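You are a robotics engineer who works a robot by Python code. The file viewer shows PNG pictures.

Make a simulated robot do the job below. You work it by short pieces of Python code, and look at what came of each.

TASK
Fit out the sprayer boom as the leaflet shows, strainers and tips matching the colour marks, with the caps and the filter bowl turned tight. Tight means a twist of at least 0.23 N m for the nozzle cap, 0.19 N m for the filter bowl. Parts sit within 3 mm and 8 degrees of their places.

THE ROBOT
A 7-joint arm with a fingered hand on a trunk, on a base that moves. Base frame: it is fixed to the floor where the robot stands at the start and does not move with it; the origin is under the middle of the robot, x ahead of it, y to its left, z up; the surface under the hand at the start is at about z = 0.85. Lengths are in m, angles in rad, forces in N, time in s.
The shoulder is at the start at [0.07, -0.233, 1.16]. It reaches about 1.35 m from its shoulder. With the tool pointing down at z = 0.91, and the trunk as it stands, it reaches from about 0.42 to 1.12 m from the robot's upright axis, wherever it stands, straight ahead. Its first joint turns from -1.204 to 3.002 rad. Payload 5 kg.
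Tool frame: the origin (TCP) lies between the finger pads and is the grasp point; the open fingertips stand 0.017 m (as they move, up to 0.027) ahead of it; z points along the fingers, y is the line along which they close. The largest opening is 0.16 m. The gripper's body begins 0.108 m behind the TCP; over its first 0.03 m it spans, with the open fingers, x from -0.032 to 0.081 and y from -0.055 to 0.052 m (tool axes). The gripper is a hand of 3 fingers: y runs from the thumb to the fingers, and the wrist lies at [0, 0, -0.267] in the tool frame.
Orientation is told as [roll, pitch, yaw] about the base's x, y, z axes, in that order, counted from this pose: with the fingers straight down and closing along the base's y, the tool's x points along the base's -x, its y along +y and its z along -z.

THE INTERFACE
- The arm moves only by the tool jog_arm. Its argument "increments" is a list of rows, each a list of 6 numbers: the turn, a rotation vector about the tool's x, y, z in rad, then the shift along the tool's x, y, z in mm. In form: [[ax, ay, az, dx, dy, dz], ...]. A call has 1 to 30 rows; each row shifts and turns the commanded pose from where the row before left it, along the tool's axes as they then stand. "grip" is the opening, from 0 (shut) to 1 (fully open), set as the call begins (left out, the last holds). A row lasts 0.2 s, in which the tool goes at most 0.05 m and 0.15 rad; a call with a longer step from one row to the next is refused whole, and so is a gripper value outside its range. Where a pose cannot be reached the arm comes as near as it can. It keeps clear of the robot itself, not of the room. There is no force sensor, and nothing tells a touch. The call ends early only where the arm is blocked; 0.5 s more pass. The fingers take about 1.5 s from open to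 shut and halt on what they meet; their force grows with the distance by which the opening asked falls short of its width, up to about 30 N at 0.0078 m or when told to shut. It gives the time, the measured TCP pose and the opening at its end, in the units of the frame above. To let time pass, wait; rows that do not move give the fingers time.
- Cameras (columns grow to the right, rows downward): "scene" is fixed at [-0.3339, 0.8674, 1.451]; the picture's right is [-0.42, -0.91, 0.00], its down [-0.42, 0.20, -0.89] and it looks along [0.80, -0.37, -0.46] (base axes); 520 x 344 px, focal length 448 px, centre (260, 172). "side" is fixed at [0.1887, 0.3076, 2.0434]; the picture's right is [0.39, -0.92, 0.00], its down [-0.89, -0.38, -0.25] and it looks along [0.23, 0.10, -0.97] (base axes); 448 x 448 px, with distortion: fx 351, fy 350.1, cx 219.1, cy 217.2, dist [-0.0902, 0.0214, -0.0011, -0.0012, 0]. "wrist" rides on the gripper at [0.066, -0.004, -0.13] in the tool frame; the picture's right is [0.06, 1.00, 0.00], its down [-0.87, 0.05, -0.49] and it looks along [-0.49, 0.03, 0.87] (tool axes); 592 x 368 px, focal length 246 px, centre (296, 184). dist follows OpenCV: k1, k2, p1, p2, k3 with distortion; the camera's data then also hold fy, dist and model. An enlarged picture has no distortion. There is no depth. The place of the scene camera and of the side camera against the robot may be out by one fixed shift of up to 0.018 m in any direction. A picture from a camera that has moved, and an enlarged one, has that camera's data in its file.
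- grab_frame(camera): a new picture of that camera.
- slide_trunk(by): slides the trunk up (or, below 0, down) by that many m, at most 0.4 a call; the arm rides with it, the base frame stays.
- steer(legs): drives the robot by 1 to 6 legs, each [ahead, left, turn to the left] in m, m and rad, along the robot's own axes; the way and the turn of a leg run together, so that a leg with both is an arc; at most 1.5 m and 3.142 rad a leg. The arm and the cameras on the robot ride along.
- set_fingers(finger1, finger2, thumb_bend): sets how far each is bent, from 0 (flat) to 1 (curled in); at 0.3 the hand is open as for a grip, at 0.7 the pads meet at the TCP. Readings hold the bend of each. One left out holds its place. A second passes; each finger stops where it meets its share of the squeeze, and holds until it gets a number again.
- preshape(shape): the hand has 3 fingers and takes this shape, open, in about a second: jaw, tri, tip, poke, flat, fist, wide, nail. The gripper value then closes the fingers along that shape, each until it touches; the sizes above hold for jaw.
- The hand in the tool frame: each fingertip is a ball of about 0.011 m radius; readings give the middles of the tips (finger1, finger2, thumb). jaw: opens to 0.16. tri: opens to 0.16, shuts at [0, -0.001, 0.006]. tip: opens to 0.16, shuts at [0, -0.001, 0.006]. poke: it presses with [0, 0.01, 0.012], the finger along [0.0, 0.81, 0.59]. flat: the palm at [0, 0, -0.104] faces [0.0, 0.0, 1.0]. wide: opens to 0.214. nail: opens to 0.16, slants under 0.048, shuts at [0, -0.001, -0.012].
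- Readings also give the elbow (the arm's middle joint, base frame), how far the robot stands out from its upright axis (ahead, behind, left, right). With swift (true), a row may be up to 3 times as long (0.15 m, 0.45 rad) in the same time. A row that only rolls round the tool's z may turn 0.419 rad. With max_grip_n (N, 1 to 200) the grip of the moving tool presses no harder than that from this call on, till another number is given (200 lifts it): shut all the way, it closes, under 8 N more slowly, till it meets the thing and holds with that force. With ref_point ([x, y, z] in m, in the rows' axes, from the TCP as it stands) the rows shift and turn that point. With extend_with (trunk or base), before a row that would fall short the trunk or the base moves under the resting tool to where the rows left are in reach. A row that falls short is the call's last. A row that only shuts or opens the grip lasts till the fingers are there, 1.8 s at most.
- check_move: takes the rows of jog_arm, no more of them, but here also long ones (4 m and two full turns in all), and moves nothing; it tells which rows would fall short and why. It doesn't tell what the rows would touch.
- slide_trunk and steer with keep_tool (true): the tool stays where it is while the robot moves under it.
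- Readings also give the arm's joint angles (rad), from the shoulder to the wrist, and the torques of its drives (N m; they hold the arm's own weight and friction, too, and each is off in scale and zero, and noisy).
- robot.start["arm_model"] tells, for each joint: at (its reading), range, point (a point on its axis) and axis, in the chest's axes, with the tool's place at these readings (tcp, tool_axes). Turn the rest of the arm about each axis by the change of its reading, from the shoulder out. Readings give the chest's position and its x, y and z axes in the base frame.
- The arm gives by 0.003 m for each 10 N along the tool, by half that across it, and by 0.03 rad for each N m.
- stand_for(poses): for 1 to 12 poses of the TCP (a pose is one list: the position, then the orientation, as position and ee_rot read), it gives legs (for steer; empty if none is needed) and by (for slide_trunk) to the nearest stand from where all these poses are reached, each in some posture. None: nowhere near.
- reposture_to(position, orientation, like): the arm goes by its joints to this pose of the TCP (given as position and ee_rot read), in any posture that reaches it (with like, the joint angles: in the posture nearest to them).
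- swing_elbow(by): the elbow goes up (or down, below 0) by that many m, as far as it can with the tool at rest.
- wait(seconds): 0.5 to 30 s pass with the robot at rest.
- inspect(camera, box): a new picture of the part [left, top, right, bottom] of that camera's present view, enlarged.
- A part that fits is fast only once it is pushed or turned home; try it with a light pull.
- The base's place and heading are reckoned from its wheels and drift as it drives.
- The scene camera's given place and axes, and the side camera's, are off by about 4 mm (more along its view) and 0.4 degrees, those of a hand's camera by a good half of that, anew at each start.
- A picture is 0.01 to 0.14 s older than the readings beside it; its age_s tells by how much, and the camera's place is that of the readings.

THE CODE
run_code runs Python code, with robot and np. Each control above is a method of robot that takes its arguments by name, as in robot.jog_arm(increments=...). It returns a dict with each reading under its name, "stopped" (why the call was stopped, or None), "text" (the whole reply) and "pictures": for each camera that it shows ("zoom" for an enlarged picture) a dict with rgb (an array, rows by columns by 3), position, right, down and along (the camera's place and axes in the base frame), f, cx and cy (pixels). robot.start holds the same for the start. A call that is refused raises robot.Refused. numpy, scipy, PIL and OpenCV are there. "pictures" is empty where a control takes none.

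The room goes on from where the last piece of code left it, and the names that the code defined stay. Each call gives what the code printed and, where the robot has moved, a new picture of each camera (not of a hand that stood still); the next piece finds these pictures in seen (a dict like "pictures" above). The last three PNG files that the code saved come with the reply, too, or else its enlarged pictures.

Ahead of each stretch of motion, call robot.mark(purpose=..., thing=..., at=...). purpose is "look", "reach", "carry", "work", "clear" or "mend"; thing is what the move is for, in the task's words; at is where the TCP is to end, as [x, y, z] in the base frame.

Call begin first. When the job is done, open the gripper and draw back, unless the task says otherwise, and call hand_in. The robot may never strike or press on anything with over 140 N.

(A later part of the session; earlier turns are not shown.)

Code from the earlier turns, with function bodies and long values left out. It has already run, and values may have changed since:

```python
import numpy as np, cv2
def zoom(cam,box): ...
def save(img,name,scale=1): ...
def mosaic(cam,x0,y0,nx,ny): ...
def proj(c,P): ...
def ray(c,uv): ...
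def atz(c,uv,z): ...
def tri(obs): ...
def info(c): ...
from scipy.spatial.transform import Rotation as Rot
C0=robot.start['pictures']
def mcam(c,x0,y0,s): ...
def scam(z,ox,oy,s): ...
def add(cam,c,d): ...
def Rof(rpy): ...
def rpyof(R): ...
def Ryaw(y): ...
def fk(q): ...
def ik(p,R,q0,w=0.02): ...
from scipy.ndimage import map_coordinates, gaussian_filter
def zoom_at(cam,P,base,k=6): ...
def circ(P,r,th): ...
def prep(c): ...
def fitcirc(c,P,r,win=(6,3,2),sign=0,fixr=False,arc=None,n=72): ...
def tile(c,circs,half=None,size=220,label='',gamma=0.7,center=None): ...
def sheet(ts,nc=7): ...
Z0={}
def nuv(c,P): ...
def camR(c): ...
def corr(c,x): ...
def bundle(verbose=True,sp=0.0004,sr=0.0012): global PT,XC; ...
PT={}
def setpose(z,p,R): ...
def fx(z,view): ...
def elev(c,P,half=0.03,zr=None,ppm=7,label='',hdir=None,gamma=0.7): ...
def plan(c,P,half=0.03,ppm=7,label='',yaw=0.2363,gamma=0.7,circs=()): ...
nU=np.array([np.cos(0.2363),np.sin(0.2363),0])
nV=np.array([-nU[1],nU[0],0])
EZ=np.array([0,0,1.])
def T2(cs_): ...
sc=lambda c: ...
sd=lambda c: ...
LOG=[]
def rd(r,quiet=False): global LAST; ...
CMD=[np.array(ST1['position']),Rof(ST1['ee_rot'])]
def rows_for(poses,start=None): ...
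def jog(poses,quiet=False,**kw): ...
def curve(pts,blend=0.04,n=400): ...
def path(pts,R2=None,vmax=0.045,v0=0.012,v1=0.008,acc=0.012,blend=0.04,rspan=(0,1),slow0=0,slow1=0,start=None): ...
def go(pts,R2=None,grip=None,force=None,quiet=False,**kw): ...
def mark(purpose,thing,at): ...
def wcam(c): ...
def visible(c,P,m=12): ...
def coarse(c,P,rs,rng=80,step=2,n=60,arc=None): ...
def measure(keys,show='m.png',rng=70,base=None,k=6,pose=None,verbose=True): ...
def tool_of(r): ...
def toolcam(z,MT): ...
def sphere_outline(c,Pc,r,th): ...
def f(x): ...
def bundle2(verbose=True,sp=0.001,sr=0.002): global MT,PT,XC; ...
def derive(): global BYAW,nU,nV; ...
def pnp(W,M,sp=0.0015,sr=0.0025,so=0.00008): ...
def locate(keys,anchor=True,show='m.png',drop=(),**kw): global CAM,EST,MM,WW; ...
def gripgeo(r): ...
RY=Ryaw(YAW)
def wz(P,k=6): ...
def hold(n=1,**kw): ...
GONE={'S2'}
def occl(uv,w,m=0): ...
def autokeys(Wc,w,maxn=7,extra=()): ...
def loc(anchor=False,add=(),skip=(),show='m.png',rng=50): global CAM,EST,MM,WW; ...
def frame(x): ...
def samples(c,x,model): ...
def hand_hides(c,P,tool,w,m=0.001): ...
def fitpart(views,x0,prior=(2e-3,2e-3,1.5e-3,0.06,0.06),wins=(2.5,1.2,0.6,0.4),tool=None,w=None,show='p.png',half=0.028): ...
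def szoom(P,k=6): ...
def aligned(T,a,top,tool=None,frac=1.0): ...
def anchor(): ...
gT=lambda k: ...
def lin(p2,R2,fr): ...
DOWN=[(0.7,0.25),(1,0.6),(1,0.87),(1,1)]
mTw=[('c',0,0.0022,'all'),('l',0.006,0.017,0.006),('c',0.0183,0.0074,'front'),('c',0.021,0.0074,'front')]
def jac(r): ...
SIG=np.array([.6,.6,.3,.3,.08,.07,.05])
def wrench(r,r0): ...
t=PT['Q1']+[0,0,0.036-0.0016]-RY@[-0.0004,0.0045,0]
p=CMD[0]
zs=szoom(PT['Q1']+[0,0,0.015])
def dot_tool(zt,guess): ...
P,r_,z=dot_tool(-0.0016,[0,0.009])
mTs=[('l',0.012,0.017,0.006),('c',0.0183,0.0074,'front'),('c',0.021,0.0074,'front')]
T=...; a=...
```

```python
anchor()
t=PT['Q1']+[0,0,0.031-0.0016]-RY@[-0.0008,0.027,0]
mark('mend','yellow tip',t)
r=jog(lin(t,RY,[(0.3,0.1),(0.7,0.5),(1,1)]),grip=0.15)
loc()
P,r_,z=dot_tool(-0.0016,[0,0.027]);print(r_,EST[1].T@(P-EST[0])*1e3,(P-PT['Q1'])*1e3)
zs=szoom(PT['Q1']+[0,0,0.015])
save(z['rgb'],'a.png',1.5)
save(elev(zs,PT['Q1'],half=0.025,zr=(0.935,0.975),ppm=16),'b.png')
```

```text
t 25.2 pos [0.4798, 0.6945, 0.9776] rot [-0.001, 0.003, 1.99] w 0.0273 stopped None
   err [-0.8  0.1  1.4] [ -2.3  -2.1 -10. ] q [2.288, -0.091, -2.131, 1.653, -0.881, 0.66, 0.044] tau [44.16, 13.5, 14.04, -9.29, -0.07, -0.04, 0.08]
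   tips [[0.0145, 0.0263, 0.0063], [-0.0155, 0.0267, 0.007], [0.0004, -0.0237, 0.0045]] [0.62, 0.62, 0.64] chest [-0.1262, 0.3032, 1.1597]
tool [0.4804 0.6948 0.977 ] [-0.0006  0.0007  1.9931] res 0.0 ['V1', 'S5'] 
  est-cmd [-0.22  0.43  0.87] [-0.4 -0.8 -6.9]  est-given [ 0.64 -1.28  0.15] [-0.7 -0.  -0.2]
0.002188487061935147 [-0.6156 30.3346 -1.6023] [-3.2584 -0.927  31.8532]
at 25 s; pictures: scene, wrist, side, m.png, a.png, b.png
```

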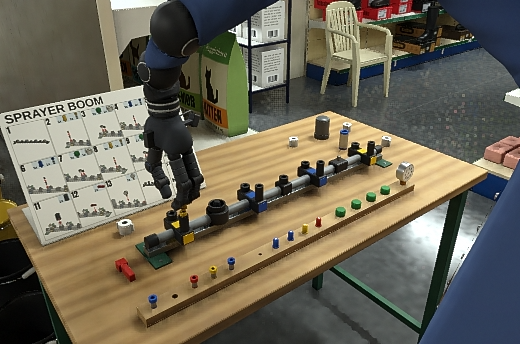

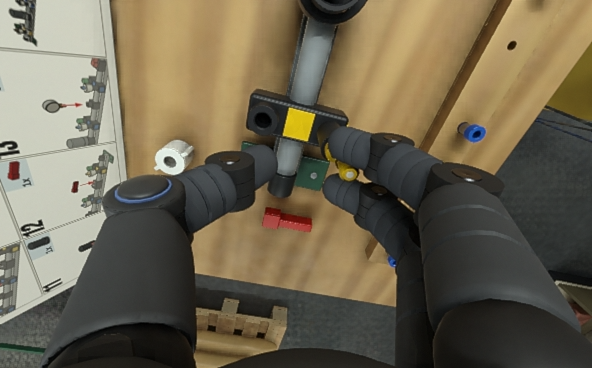

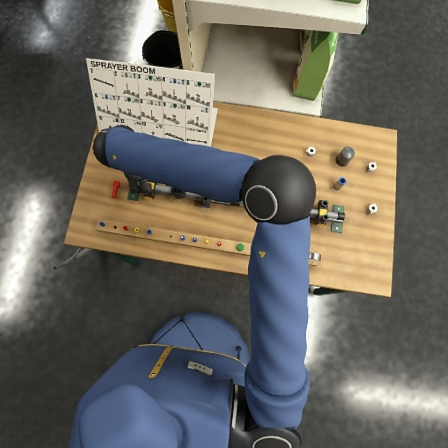

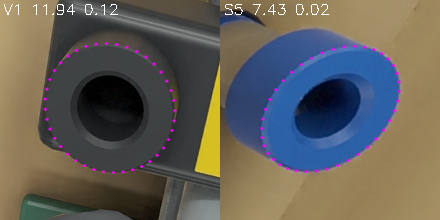

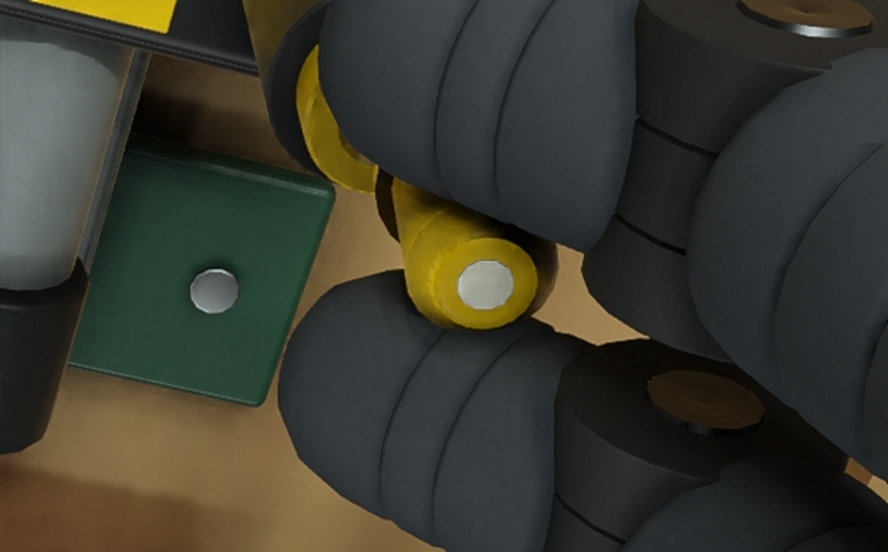

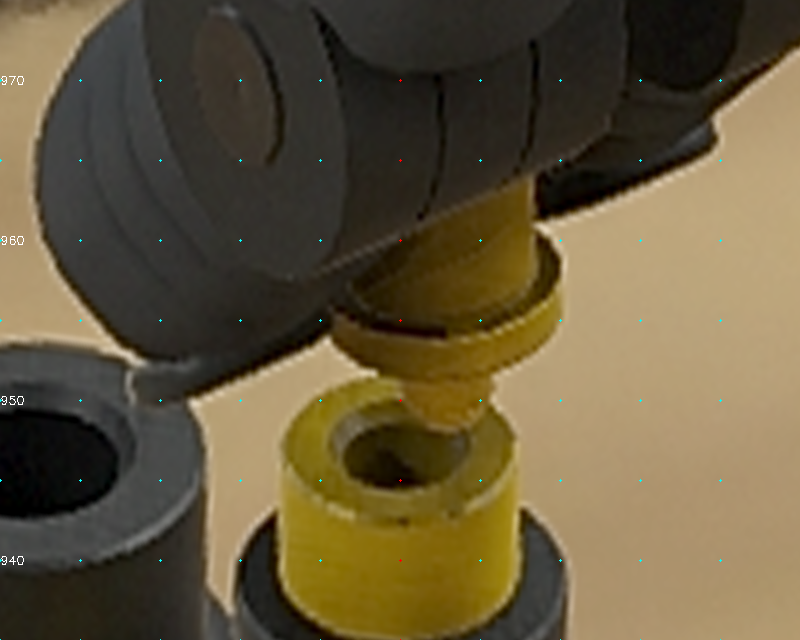

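```python
_hh=hand_hides
def hand_hides(c,P,tool,w,m=0.001):
    if w is not None and w>=0: return _hh(c,P,tool,w,m)
    # colour mask: near dark grey pixels
    if 'dk' not in c:
        im=c['rgb'].astype(float);mx,mn=im.max(-1),im.min(-1)
        dk=((mx<85)&(mx-mn<0.33*mx+3)).astype(np.uint8);dk=cv2.morphologyEx(dk,cv2.MORPH_OPEN,np.ones((3,3),np.uint8))
        c['dk']=cv2.distanceTransform(1-dk,cv2.DIST_L2,3)
    uv=proj(c,P);ppm=c['f']/((P[0]-c['position'])@c['along'])/1e3
    return map_coordinates(c['dk'],[uv[:,1],uv[:,0]],order=0,mode='nearest')<0.7*ppm
mTw2=[('c',0,0.0022,'all'),('c',0.0007,0.004,'all'),('l',0.006,0.015,0.006)]
mTs=[('l',0.010,0.016,0.006),('c',0.0183,0.0074,'front'),('c',0.021,0.0074,'front'),('l',0.0183,0.021,0.0074),('c',0.0268,0.0017,'front')]
T,a=fitpart([(wz(P-[0,0,0.01]),mTw2),(zs,mTs)],np.r_[P,-0.04,-0.02],prior=(1e-3,1e-3,1e-3,0.1,0.1),wins=(1.5,1.0,0.6,0.4),half=0.018,w=-1)
print('flange-Q',(T+0.021*a-PT['Q1'])*1e3)
```

```text
part top [0.4526 0.6829 0.9789] lean deg [-4.99 -1.52] | in tool [-0.51 30.27 -1.88] [-0.7   5.19]
flange-Q [-4.9813 -1.5478 11.2211]
at 25 s; pictures: p.png
```

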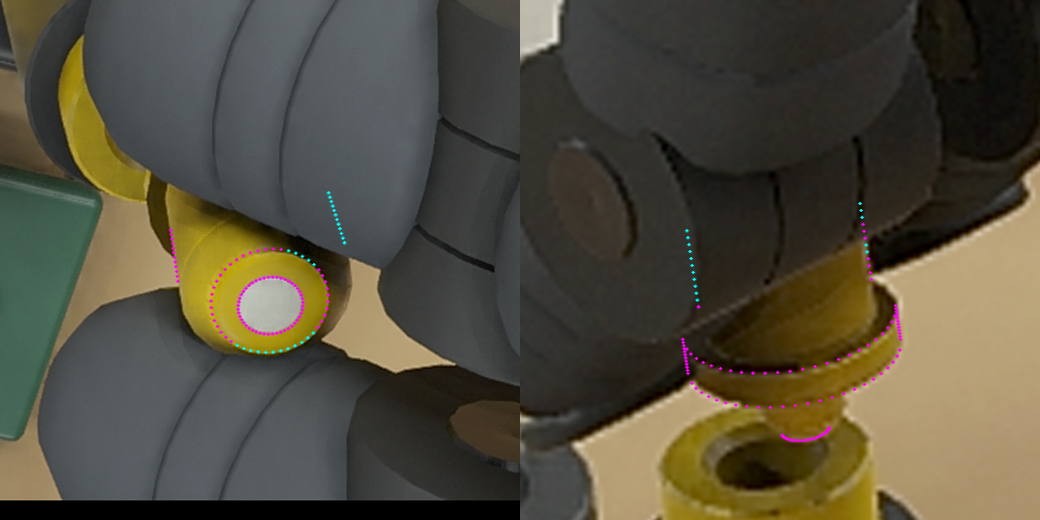

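```python
def intool(T,a): return EST[1].T@(T-EST[0]),EST[1].T@a
def fittip(IT,wins=(1.2,0.8,0.5,0.4)):
    T0=EST[0]+EST[1]@IT[0];a0=EST[1]@IT[1]
    P,r_,z=dot_tool(IT[0][2],IT[0][:2])
    return fitpart([(wz(P-[0,0,0.01]),mTw2),(szoom(P-[0,0,0.02]),mTs)],np.r_[P,a0[:2]/-a0[2]],prior=(1e-3,1e-3,1e-3,0.08,0.08),wins=wins,half=0.018,w=-1)
IT=intool(T,a);anchor()
p1,R1=aligned(T,a,PT['Q1']+[0,0,0.021+0.008])
mark('carry','yellow tip',p1-[0,0,0.008])
r=jog(lin(p1,R1,[(0.5,0.2),(0.9,0.7),(1,1)]))
loc();T,a=fittip(IT);print('flange-Q',(T+0.021*a-PT['Q1'])*1e3)
```

```text
t 26.1 pos [0.4832, 0.6944, 0.9774] rot [-0.083, 0.006, 1.994] w 0.0237 stopped None
   err [-0.4 -1.4  0.8] [2.5 9.4 1.4] q [2.313, -0.091, -2.136, 1.698, -0.86, 0.569, 0.08] tau [42.52, 13.09, 13.35, -9.21, -0.26, -0.21, 0.12]
   tips [[0.0151, 0.0228, 0.0065], [-0.0158, 0.0214, 0.0057], [0.0004, -0.0237, 0.0045]] [0.64, 0.65, 0.64] chest [-0.1265, 0.3032, 1.1601]
tool [0.4846 0.6958 0.9767] [-0.0832  0.0061  1.9941] res 0.0 ['V1', 'S5'] 
  est-cmd [ 0.94 -0.02  0.1 ] [2.5 9.2 1.6]  est-given [ 0.84 -0.6   0.59] [-0.3 -0.1 -0.2]
part top [0.4607 0.6853 0.9767] lean deg [1.46 2.89] | in tool [-0.29 25.93 -2.14] [-2.38  2.25]
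flange-Q [5.4989 2.5591 8.9786]
at 26 s; pictures: scene, wrist, side, m.png, p.png
```

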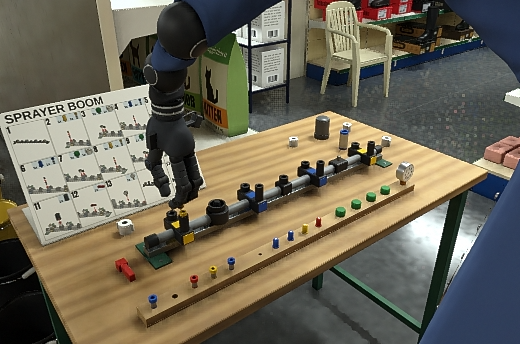

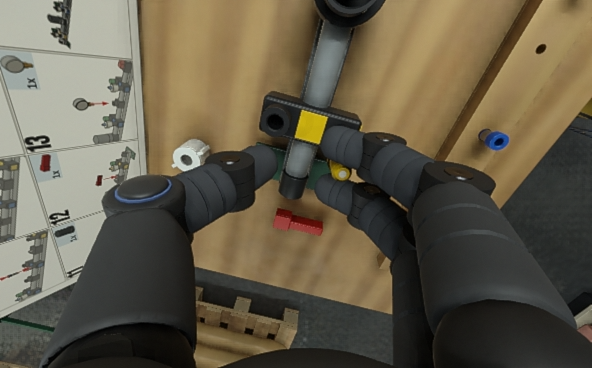

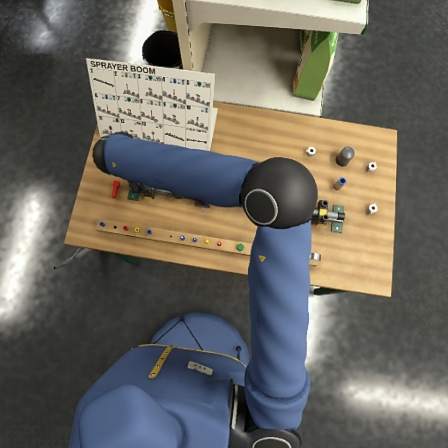

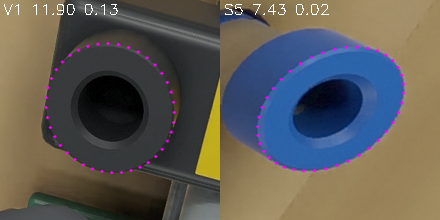

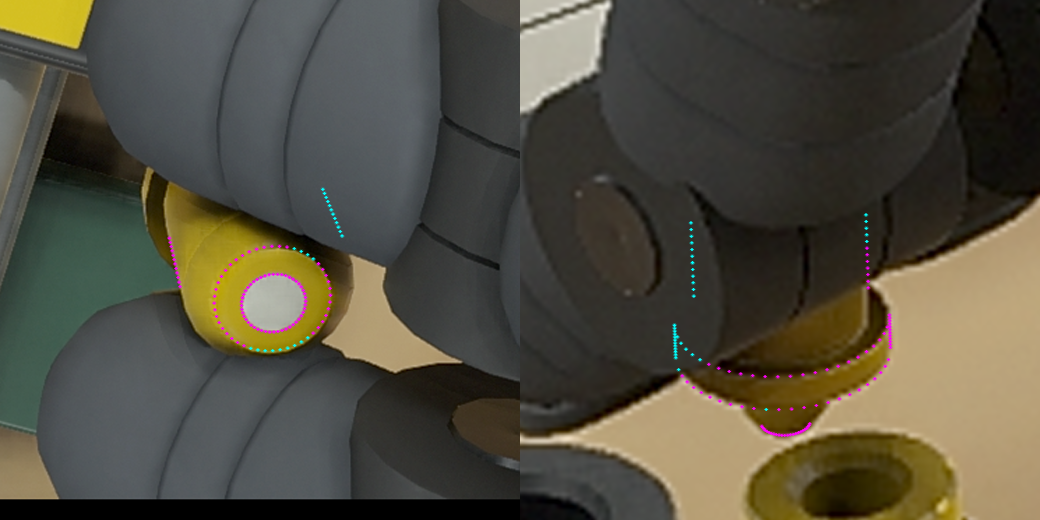

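```python
IT=intool(T,a);anchor()
p1,R1=aligned(T,a,PT['Q1']+[0,0,0.021+0.0075])
r=jog(lin(p1,R1,[(0.6,0.4),(1,1)]))
loc();T,a=fittip(IT);print('flange-Q',(T+0.021*a-PT['Q1'])*1e3)
```

```text
t 27.2 pos [0.4785, 0.6928, 0.9738] rot [-0.047, 0.045, 1.995] w 0.0238 stopped None
   err [-1.1 -1.4 -0.4] [ 0.  -8.4  0.2] q [2.314, -0.122, -2.145, 1.672, -0.887, 0.623, 0.065] tau [42.39, 13.49, 12.98, -9.47, -0.35, -0.02, 0.0]
   tips [[0.0151, 0.0228, 0.0065], [-0.0143, 0.0238, 0.0068], [0.0004, -0.0237, 0.0045]] [0.64, 0.64, 0.64] chest [-0.1265, 0.3033, 1.1602]
tool [0.479  0.6944 0.9742] [-0.0473  0.0457  1.994 ] res 0.0 ['V1', 'S5'] 
  est-cmd [-0.58  0.12  0.04] [-0.5 -9.  -0.8]  est-given [ 1.65 -0.22  0.5 ] [-0.1 -0.6 -0.1]
part top [0.4547 0.684  0.9748] lean deg [-0.13 -2.07] | in tool [-0.55 26.36 -1.86] [-0.78  3.68]
flange-Q [-1.1341 -0.57    7.0334]
at 27 s; pictures: scene, wrist, side, m.png, p.png
```

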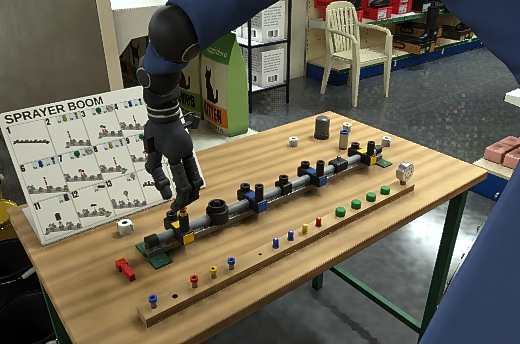

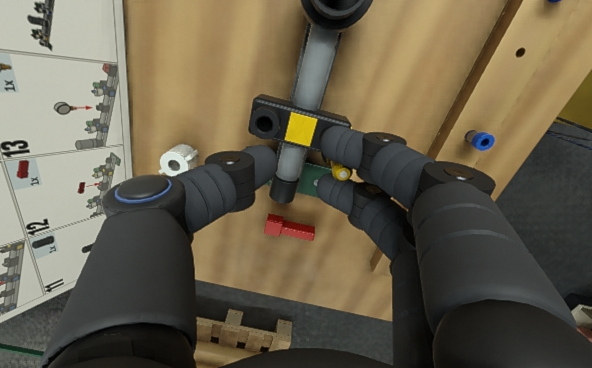

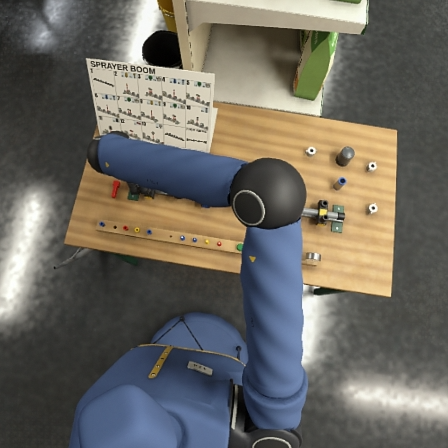

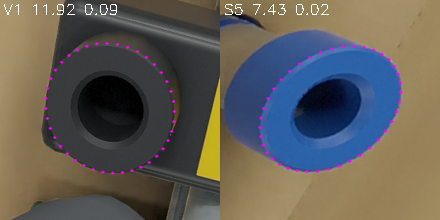

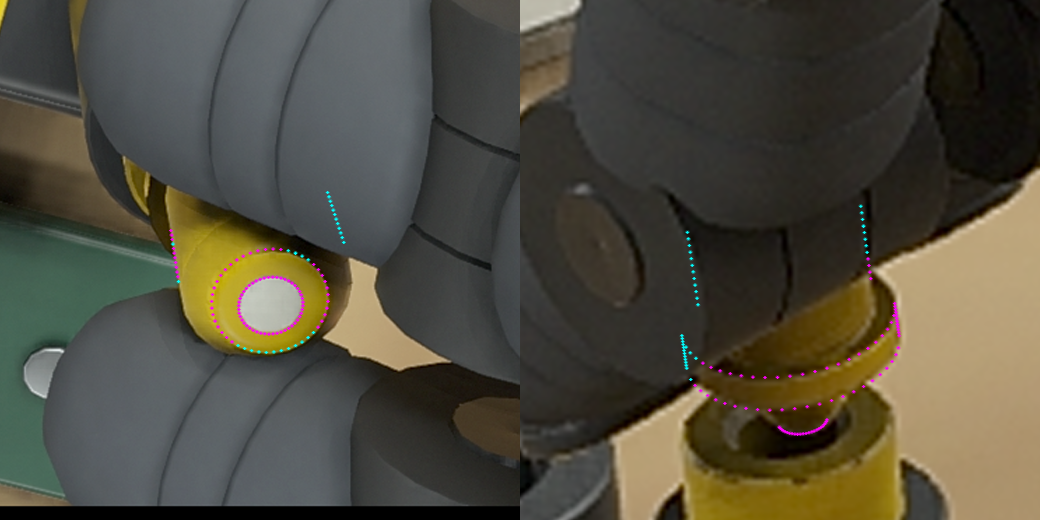

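```python
IT=intool(T,a);anchor()
d=PT['Q1']-(T+0.023*a);d[2]=(PT['Q1']-(T+0.021*a))[2]
r0=LAST
r=jog(lin(CMD[0]+d,CMD[1],[(1,0.2),(1,0.6),(1,0.9),(1,1)]))
print('F',wrench(r,r0))
loc();T,a=fittip(IT);print('flange-Q',(T+0.021*a-PT['Q1'])*1e3)
```

```text
t 28.2 pos [0.4782, 0.694, 0.9685] rot [-0.047, 0.045, 1.995] w 0.024 stopped None
   err [-1.9 -1.   1.3] [0.5 0.6 1. ] q [2.306, -0.124, -2.147, 1.672, -0.885, 0.614, 0.066] tau [42.87, 14.04, 13.08, -9.4, -0.33, -0.11, 0.06]
   tips [[0.0147, 0.0233, 0.0056], [-0.0143, 0.0238, 0.0068], [0.0004, -0.0237, 0.0045]] [0.64, 0.64, 0.64] chest [-0.1264, 0.3032, 1.1602]
F [0.0469 0.2415 0.2582]
tool [0.4792 0.695  0.9678] [-0.0483  0.0456  1.9939] res 0.01 ['V1', 'S5'] 
  est-cmd [-0.91 -0.04  0.63] [ 0.5 -0.9 -0.1]  est-given [ 0.92 -0.09 -0.01] [-0.1 -0.7  0.9]
part top [0.4545 0.6844 0.9683] lean deg [ 0.08 -0.88] | in tool [-0.47 26.81 -1.86] [-1.78  3.05]
flange-Q [-1.2078  0.2182  0.5784]
at 28 s; pictures: scene, wrist, side, m.png, p.png
```

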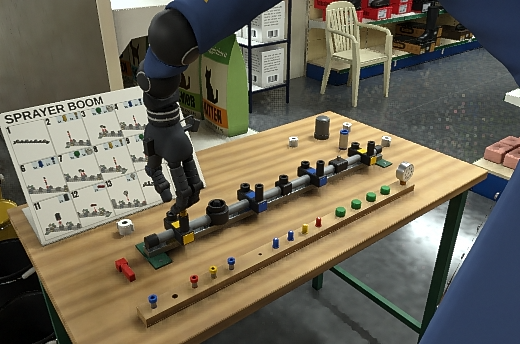

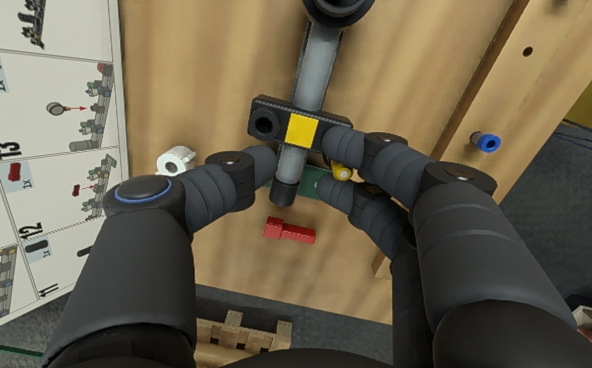

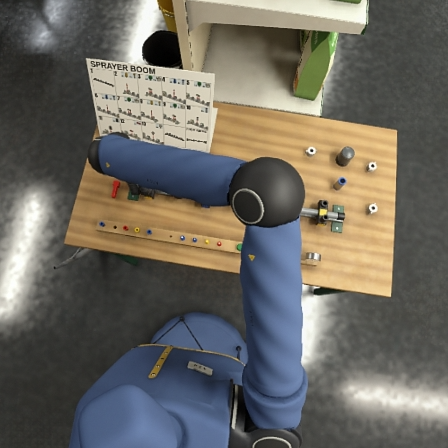

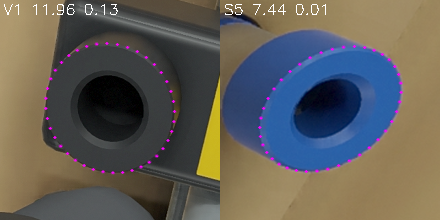

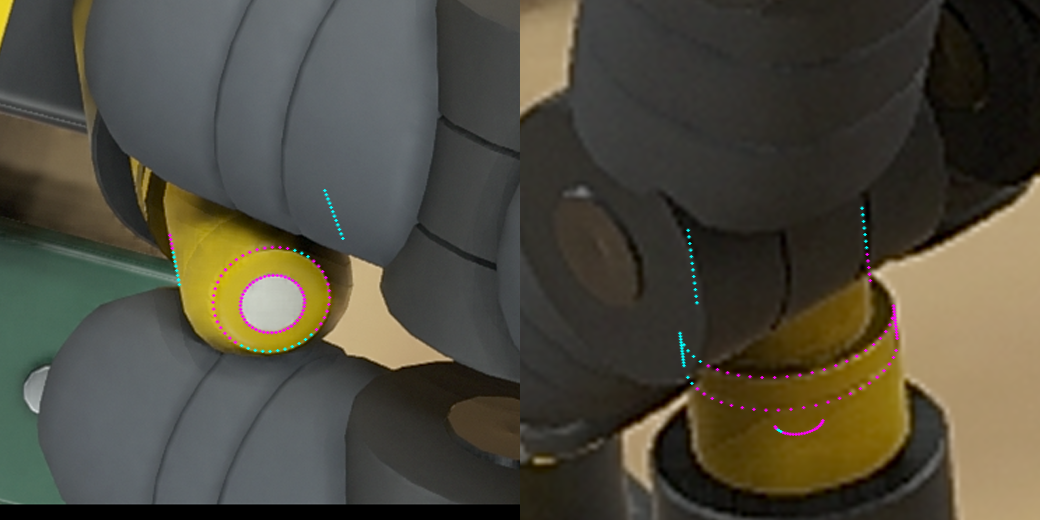

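```python
mark('mend','yellow tip',EST[0])
r0=LAST
r=rd(robot.set_fingers(finger1=0.57,finger2=0.705))
print('F',wrench(r,r0))
loc()
save(wz(PT['Q1']+[0,0,0.012],5)['rgb'],'a.png',1.5)
save(elev(szoom(PT['Q1']),PT['Q1'],half=0.025,zr=(0.935,0.975),ppm=16),'b.png')
```

```text
t 29.6 pos [0.4783, 0.694, 0.9684] rot [-0.047, 0.045, 1.995] w 0.0474 stopped None
   err [-1.8 -1.   1.2] [0.5 0.6 1. ] q [2.306, -0.124, -2.147, 1.672, -0.885, 0.614, 0.066] tau [43.04, 13.61, 13.43, -9.24, -0.26, -0.14, 0.06]
   tips [[0.0155, 0.0353, 0.0069], [-0.0153, 0.0112, 0.0073], [0.0004, -0.0237, 0.0045]] [0.57, 0.7, 0.64] chest [-0.1264, 0.3032, 1.1601]
F [ 0.3039 -0.019   0.0093]
tool [0.479  0.6948 0.9673] [-0.0482  0.0454  1.9932] res 0.0 ['S5'] 
  est-cmd [-1.1  -0.19  0.08] [ 0.6 -0.7 -0.8]  est-given [ 0.64 -0.16 -0.46] [-0.1 -0.5  0.1]
at 30 s; pictures: scene, wrist, side, m.png, a.png, b.png
```

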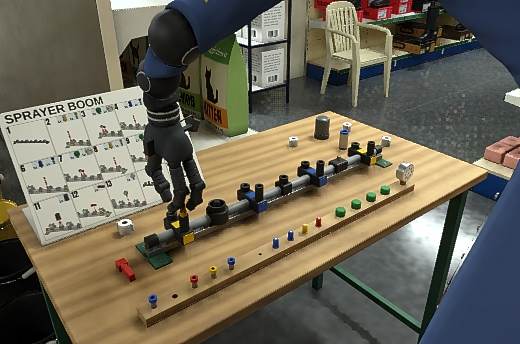

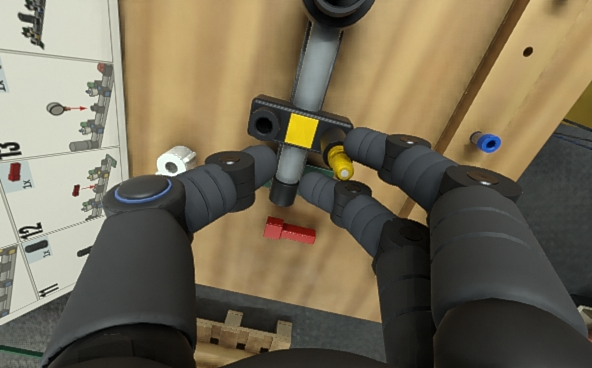

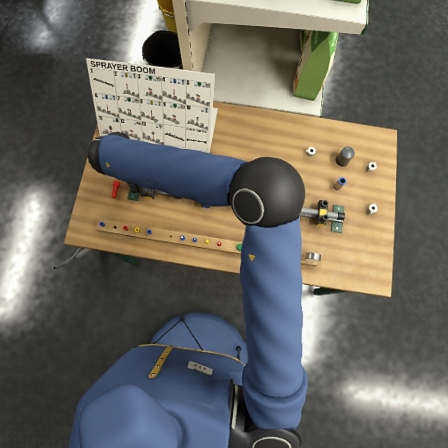

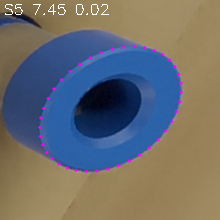

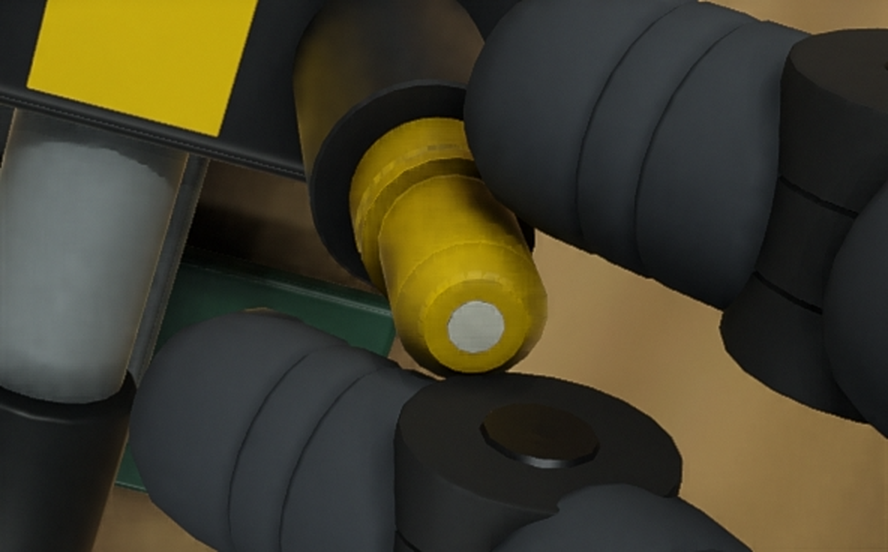

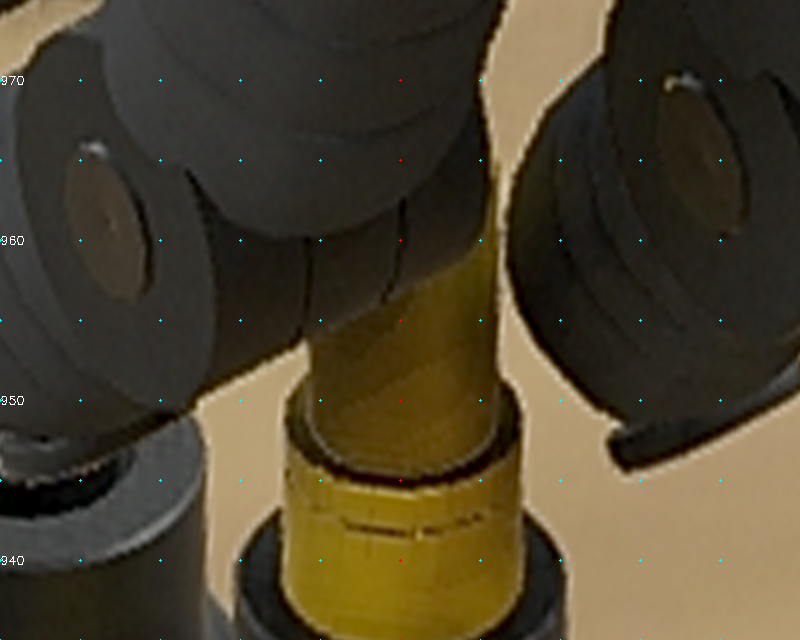

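```python
mark('clear','yellow tip',CMD[0]+[0,0,0.03])
p,R=CMD[0].copy(),CMD[1].copy()
r=jog([(p+[0,0,0.005],R),(p+[0,0,0.015],R),(p+[0,0,0.032],RY)])
HELD=False
loc(add=['V1','cA'])
P,r_,z=dot_tool((EST[1].T@(PT['Q1']+[0,0,0.021]-EST[0]))[2],(EST[1].T@(PT['Q1']+[0,0,0.021]-EST[0]))[:2]);print('tip top',(P-PT['Q1'])*1e3)
PT['U1']=P
ts=[plan(wz(PT['cA']),PT['cA'],yaw=0,label='cA')]+[plan(sd(Z0['side',k]),PT[k],yaw=0,label=k) for k in['cA','cB','cC','cD']]+[plan(fx(Z0['wrist',k],'wrist'),PT[k],yaw=0,label=k) for k in['cB','cC','cD']]
save(sheet(ts,4),'a.png')
cm=sc(mcam(C0['scene'],0,80,6))
for uv in [(259,998),(1236,648)]:
    p_=atz(cm,uv,PT['cA'][2]-0.026);print(p_,p_@nU,p_@nV)
cs0=sd(C0['side'])
P,e=tri([(cm,(1024,1)),(cs0,(214.5,73.5))]);print(P,P@nU,P@nV,e,PT['cA']@nU,PT['cA']@nV)
```

```text
t 30.7 pos [0.4808, 0.6928, 0.9989] rot [0.002, -0.004, 2.002] w 0.0486 stopped None
   err [ 0.7 -2.2 -0.3] [2.8 3.5 2. ] q [2.316, -0.082, -2.126, 1.648, -0.885, 0.693, 0.026] tau [43.57, 13.06, 13.75, -10.07, -0.06, -0.04, 0.0]
   tips [[0.0157, 0.0383, 0.0074], [-0.0159, 0.0104, 0.0065], [0.0004, -0.0237, 0.0045]] [0.56, 0.7, 0.64] chest [-0.126, 0.3028, 1.1601]
tool [0.4806 0.6927 0.9999] [-0.0001 -0.0066  2.0017] res 0.14 ['V1', 'b1', 'S5', 'cA'] 
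  est-cmd [ 0.44 -2.31  0.69] [6.1 2.7 1.7]  est-given [ 1.25 -0.75 -0.1 ] [ 2.6 -2.5  0.2]
tip top [-1.3784 -0.2698 21.    ]
[0.5993 0.9687 0.8488] 0.8093116441107271 0.8015178532799168
[0.6955 0.5606 0.8488] 0.8074219463767892 0.38222410350033215
[0.8402 0.5959 1.1137] 0.9562947411957368 0.3827736004283229 [np.float64(0.001128493509085351), np.float64(0.001128493509085205)] 0.7468566369718219 0.6351650912338246
at 31 s; pictures: scene, wrist, side, m.png, a.png
```

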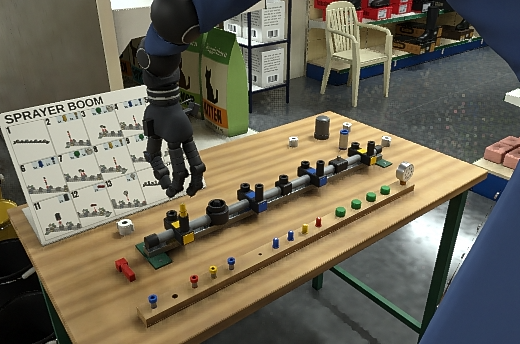

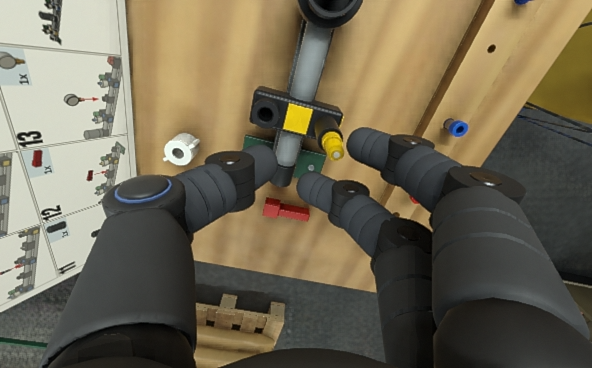

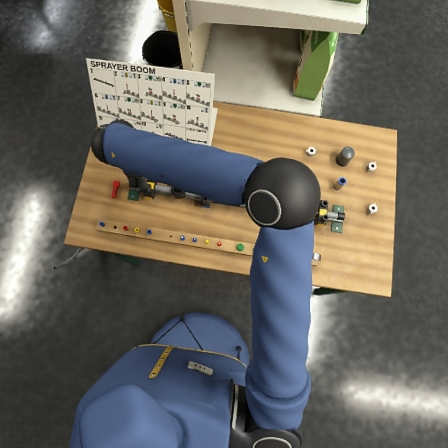

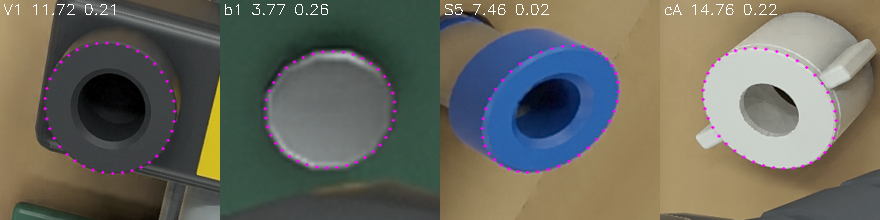

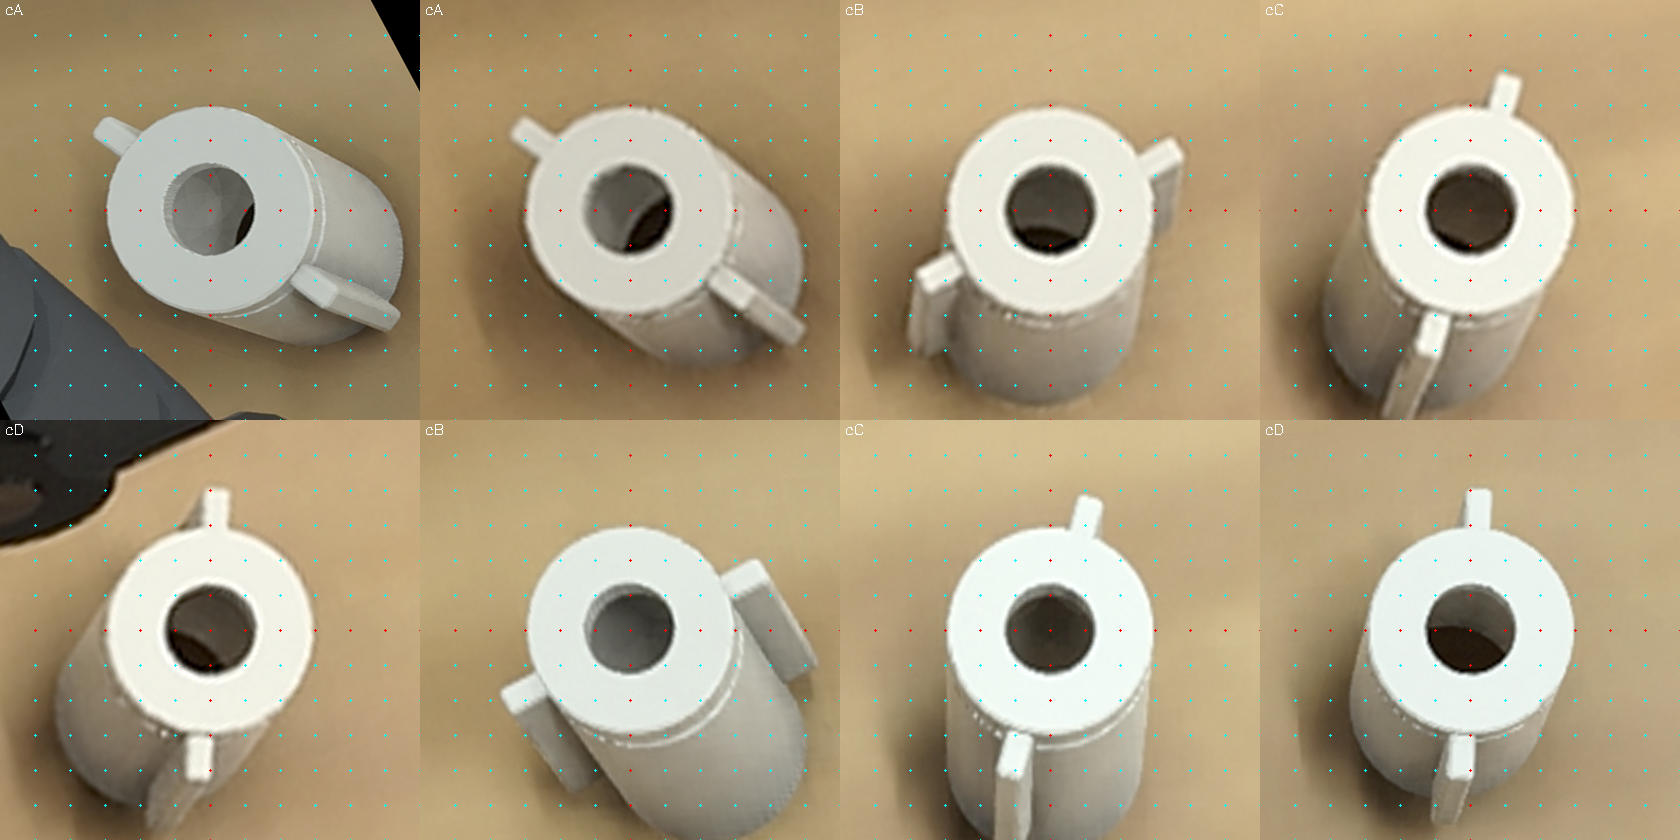

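```python
WING=dict(cA=np.radians(53.4),cB=np.radians(-62.4),cC=np.radians(-16.5),cD=np.radians(-4.4))
anchor()
Rc=Ryaw(WING['cA'])
gC=lambda k,R:PT[k]+[0,0,-0.0028]-R@[-0.0003,0.0025,0]
g=gC('cA',Rc);mark('reach','nozzle cap',g)
poses=path([np.r_[g[:2],1.0],g+[0,0,0.03]],Rc,blend=0.075,v1=0.006,rspan=(0,0.85))
print(robot.check_move(increments=rows_for(poses))['text'])
r=jog(poses,grip=0.25)
loc(add=['cA'])
```

```text
every row is in reach
fingertips at the last pose, as now bent (base frame): [[0.539, 0.801, 0.894], [0.579, 0.809, 0.894], [0.597, 0.776, 0.897]]
t 33.7 pos [0.5778, 0.7912, 0.9013] rot [-0.002, 0.001, 0.938] w 0.0386 stopped None
   err [-1.5  0.6 -0.7] [-2. -1.  6.] q [2.03, -0.246, -2.128, 1.183, -1.098, 0.651, 0.789] tau [51.05, 11.69, 14.65, -8.52, -0.09, 0.01, -0.01]
   tips [[0.015, 0.0305, 0.0062], [-0.0148, 0.0295, 0.0065], [0.0002, -0.0319, 0.0045]] [0.6, 0.6, 0.6] chest [-0.1251, 0.304, 1.1578]
tool [0.5781 0.7917 0.9019] [ 0.0008 -0.0004  0.9375] res 0.0 ['cA'] 
  est-cmd [-1.21  1.1  -0.12] [0.8 0.4 5.5]  est-given [0.04 0.46 0.17] [ 0.2 -0.   0. ]
at 34 s; pictures: scene, wrist, side, m.png
```

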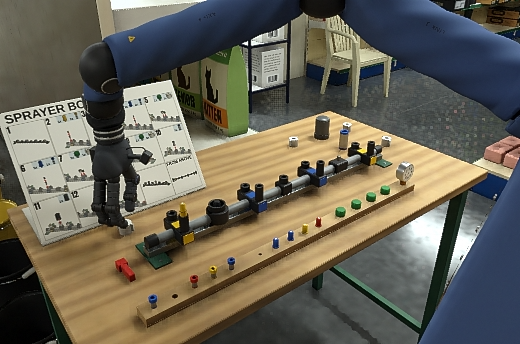

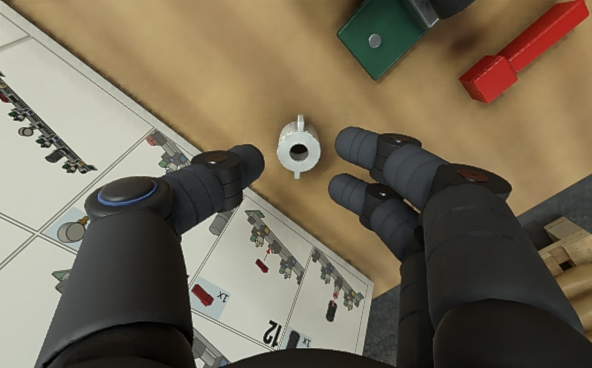

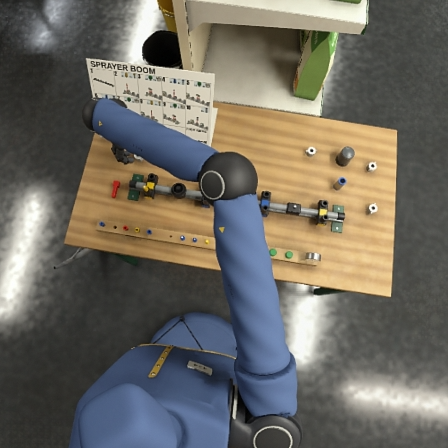

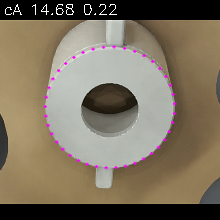

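```python
save(np.rot90(zoom('wrist',[170,200,370,324])['rgb'],2),'a.png',2)
save(np.rot90(zoom('wrist',[0,60,200,184])['rgb'],2),'b.png',2)
anchor()
r=jog(lin(g,Rc,DOWN))
loc(add=['cA']);print('part in tool',EST[1].T@(PT['cA']-EST[0])*1e3)
r0=LAST
r=hold(1,grip=0,max_grip_n=30);HELD=True;GONE.add('cA')
print('F',wrench(r,r0))
mCw=[('c',0,0.0147,'all'),('c',0,0.0064,'all'),('l',0.003,0.024,0.0147),('c',0.026,0.0147,'front')]
T,a=fitpart([(wz(PT['cA']-[0,0,0.008],5),mCw)],np.r_[PT['cA'],0,0],prior=(2e-3,2e-3,1e-3,0.04,0.04),half=0.028)
print((T-PT['cA'])*1e3)
```

```text
t 34.8 pos [0.5791, 0.7884, 0.8712] rot [0.0, 0.002, 0.928] w 0.0386 stopped None
   err [-0.2 -2.2 -0.8] [-1.6  1.2 -4. ] q [1.99, -0.244, -2.133, 1.185, -1.087, 0.614, 0.801] tau [52.17, 10.96, 14.97, -7.9, -0.05, -0.08, 0.1]
   tips [[0.015, 0.0305, 0.0062], [-0.0148, 0.0295, 0.0065], [0.0002, -0.0319, 0.0045]] [0.6, 0.6, 0.6] chest [-0.125, 0.304, 1.1578]
tool [0.5798 0.7893 0.8722] [0.0017 0.002  0.929 ] res 0.0 ['cA'] 
  est-cmd [ 0.53 -1.29  0.2 ] [-0.6  2.6 -3. ]  est-given [ 0.21 -0.5  -0.17] [-0.2 -0.1 -0.1]
part in tool [-1.0036  3.704  -2.5944]
t 36.3 pos [0.5787, 0.7882, 0.8711] rot [0.0, 0.002, 0.928] w 0.0184 stopped None
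   err [-0.6 -2.4 -0.9] [-1.6  1.2 -4. ] q [1.99, -0.243, -2.133, 1.187, -1.087, 0.613, 0.801] tau [52.16, 10.54, 14.63, -8.26, -0.09, -0.02, 0.07]
   tips [[0.0149, 0.0198, 0.0073], [-0.015, 0.0202, 0.0058], [0.0006, -0.0212, 0.0036]] [0.66, 0.65, 0.65] chest [-0.1251, 0.304, 1.1578]
F [-0.1516  0.0781  0.0446]
part top [0.5775 0.7922 0.8766] lean deg [ 1.63 -0.8 ] | in tool [-0.95  3.57 -4.37] [-0.45 -1.88]
[ 0.0779 -0.1191  1.7738]
at 36 s; pictures: scene, wrist, side, b.png, m.png, p.png
```

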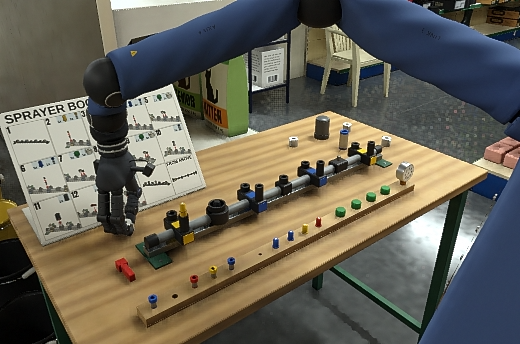

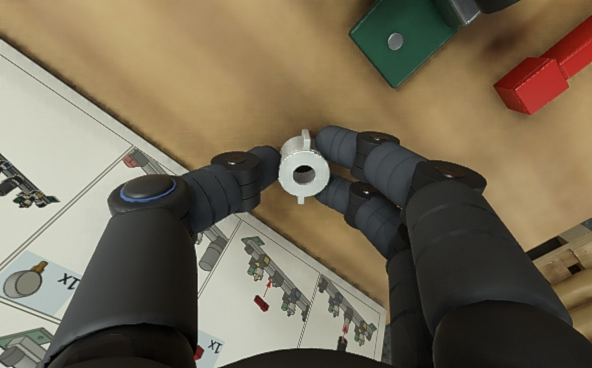

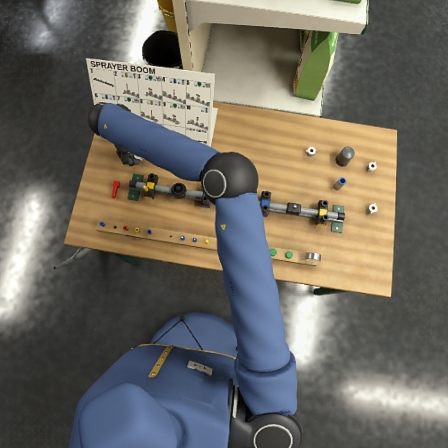

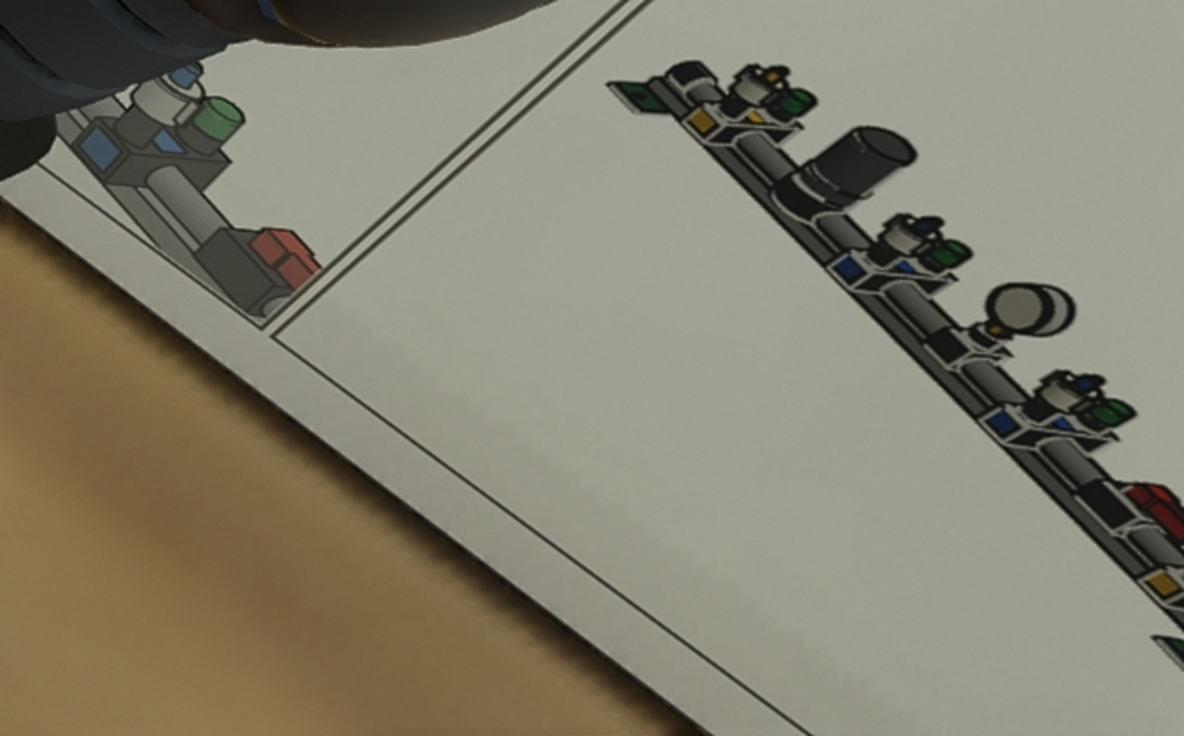

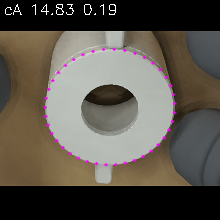

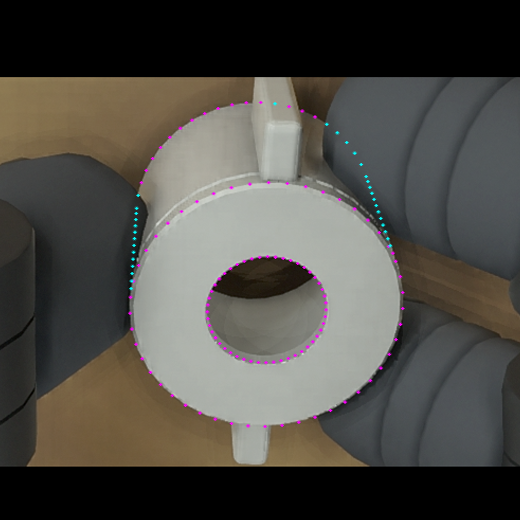

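```python
def pathy(pts,y0,y1,rmax=0.28,vmax=0.04,v0=0.01,v1=0.006,acc=0.012,blend=0.04,rspan=(0,1),slow0=0,Rend=None):
    """like path, for a long turn about the upright axis from yaw y0 to y1"""
    p,R=CMD;out,s=curve([p]+list(pts),blend);Ltot=s[-1];ss=np.linspace(0,Ltot,1500)
    v=np.minimum(vmax,np.minimum(np.sqrt(v0**2+2*acc*np.clip(ss-slow0,0,None)),np.sqrt(v1**2+2*acc*(Ltot-ss))))
    fr=np.clip((ss/Ltot-rspan[0])/(rspan[1]-rspan[0]),0,1);fr=0.5*fr+0.5*(fr*fr*(3-2*fr))
    dt=np.maximum(np.diff(ss)/((v[1:]+v[:-1])/2),np.diff(fr)*abs(y1-y0)/rmax)
    t=np.r_[0,np.cumsum(dt)];N=int(np.ceil(t[-1]));poses=[]
    e0=Rot.from_matrix(Ryaw(y0).T@R).as_rotvec();e1=np.zeros(3) if Rend is None else Rot.from_matrix(Ryaw(y1).T@Rend).as_rotvec()
    for k in range(1,N+1):
        sk=np.interp(t[-1]*k/N,t,ss);f=np.interp(sk,ss,fr)
        poses.append((np.array([np.interp(sk,s,out[:,i]) for i in range(3)]),Ryaw(y0+(y1-y0)*f)@Rot.from_rotvec(e0*(1-f)+e1*f).as_matrix()))
    return poses
def tool_for(IT,top,yaw):
    """tool pose that holds the part upright with its top at top"""
    R=Ryaw(yaw);a=R@IT[1];R=Rot.from_rotvec(np.cross(a,-EZ)).as_matrix()@R
    return top-R@IT[0],R
IT=(np.array([-0.0006,0.0036,-0.0035]),np.array([0,-0.02,1.]))
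Y0=4.85
t,Rt=tool_for(IT,PT['N1']+[0,0,0.061],Y0)
p=CMD[0]
poses=pathy([np.r_[p[:2],1.02],np.r_[t[:2],1.025],t],WING['cA'],Y0,blend=[0.09,0.03],rspan=(0.12,0.93),Rend=Rt)
print(len(poses),robot.check_move(increments=rows_for(poses))['text'])
mark('carry','nozzle cap',t)
r=jog(poses,swift=True)
loc()
def fitcap(IT,wins=(2,1.2,0.6,0.4),scene=True):
    T0=EST[0]+EST[1]@IT[0];a0=EST[1]@IT[1]
    v=[(wz(T0-[0,0,0.008],5),mCw)]+([(szoom(T0-[0,0,0.015]),mCs)] if scene else [])
    return fitpart(v,np.r_[T0,a0[:2]/-a0[2]],prior=(2e-3,2e-3,1.5e-3,0.05,0.05),wins=wins,half=0.03,w=-1)
mCs=[('c',0,0.0147,'all'),('l',0.003,0.025,0.0147),('c',0.026,0.0147,'front')]
T,a=fitcap(IT);print('bottom-N',(T+0.026*a-PT['N1'])*1e3)
```

```text
18 every row is in reach
fingertips at the last pose, as now bent (base frame): [[0.468, 0.702, 0.989], [0.473, 0.672, 0.99], [0.43, 0.681, 0.992]]
t 40.6 pos [0.4521, 0.6834, 0.9963] rot [0.018, -0.007, -1.443] w 0.0183 stopped None
   err [-0.  -0.5  0.1] [-7.2  1.1 -9.8] q [2.464, -0.155, -2.267, 1.745, -0.6, 0.719, -2.63] tau [38.3, 16.74, 9.99, -11.09, -0.13, -0.01, 0.05]
   tips [[0.015, 0.0176, 0.0058], [-0.015, 0.0202, 0.0058], [0.0005, -0.02, 0.0042]] [0.66, 0.66, 0.65] chest [-0.1261, 0.3037, 1.1584]
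tool [0.452  0.6849 0.9957] [ 0.0175 -0.0056 -1.4427] res 0.11 ['b1', 'S4', 'S5', 'S3', 'N2', 'V2', 'T3'] 
  est-cmd [-0.1   0.95 -0.47] [-5.9  1.7 -9.6]  est-given [1.03 0.72 0.57] [-0.5  1.8  1.1]
part top [0.4557 0.6841 1.0001] lean deg [-0.58 -0.6 ] | in tool [-1.25  3.62 -4.3 ] [-0.2  -1.65]
bottom-N [-0.2698  0.0198 35.3291]
at 41 s; pictures: scene, wrist, side, m.png, p.png
```

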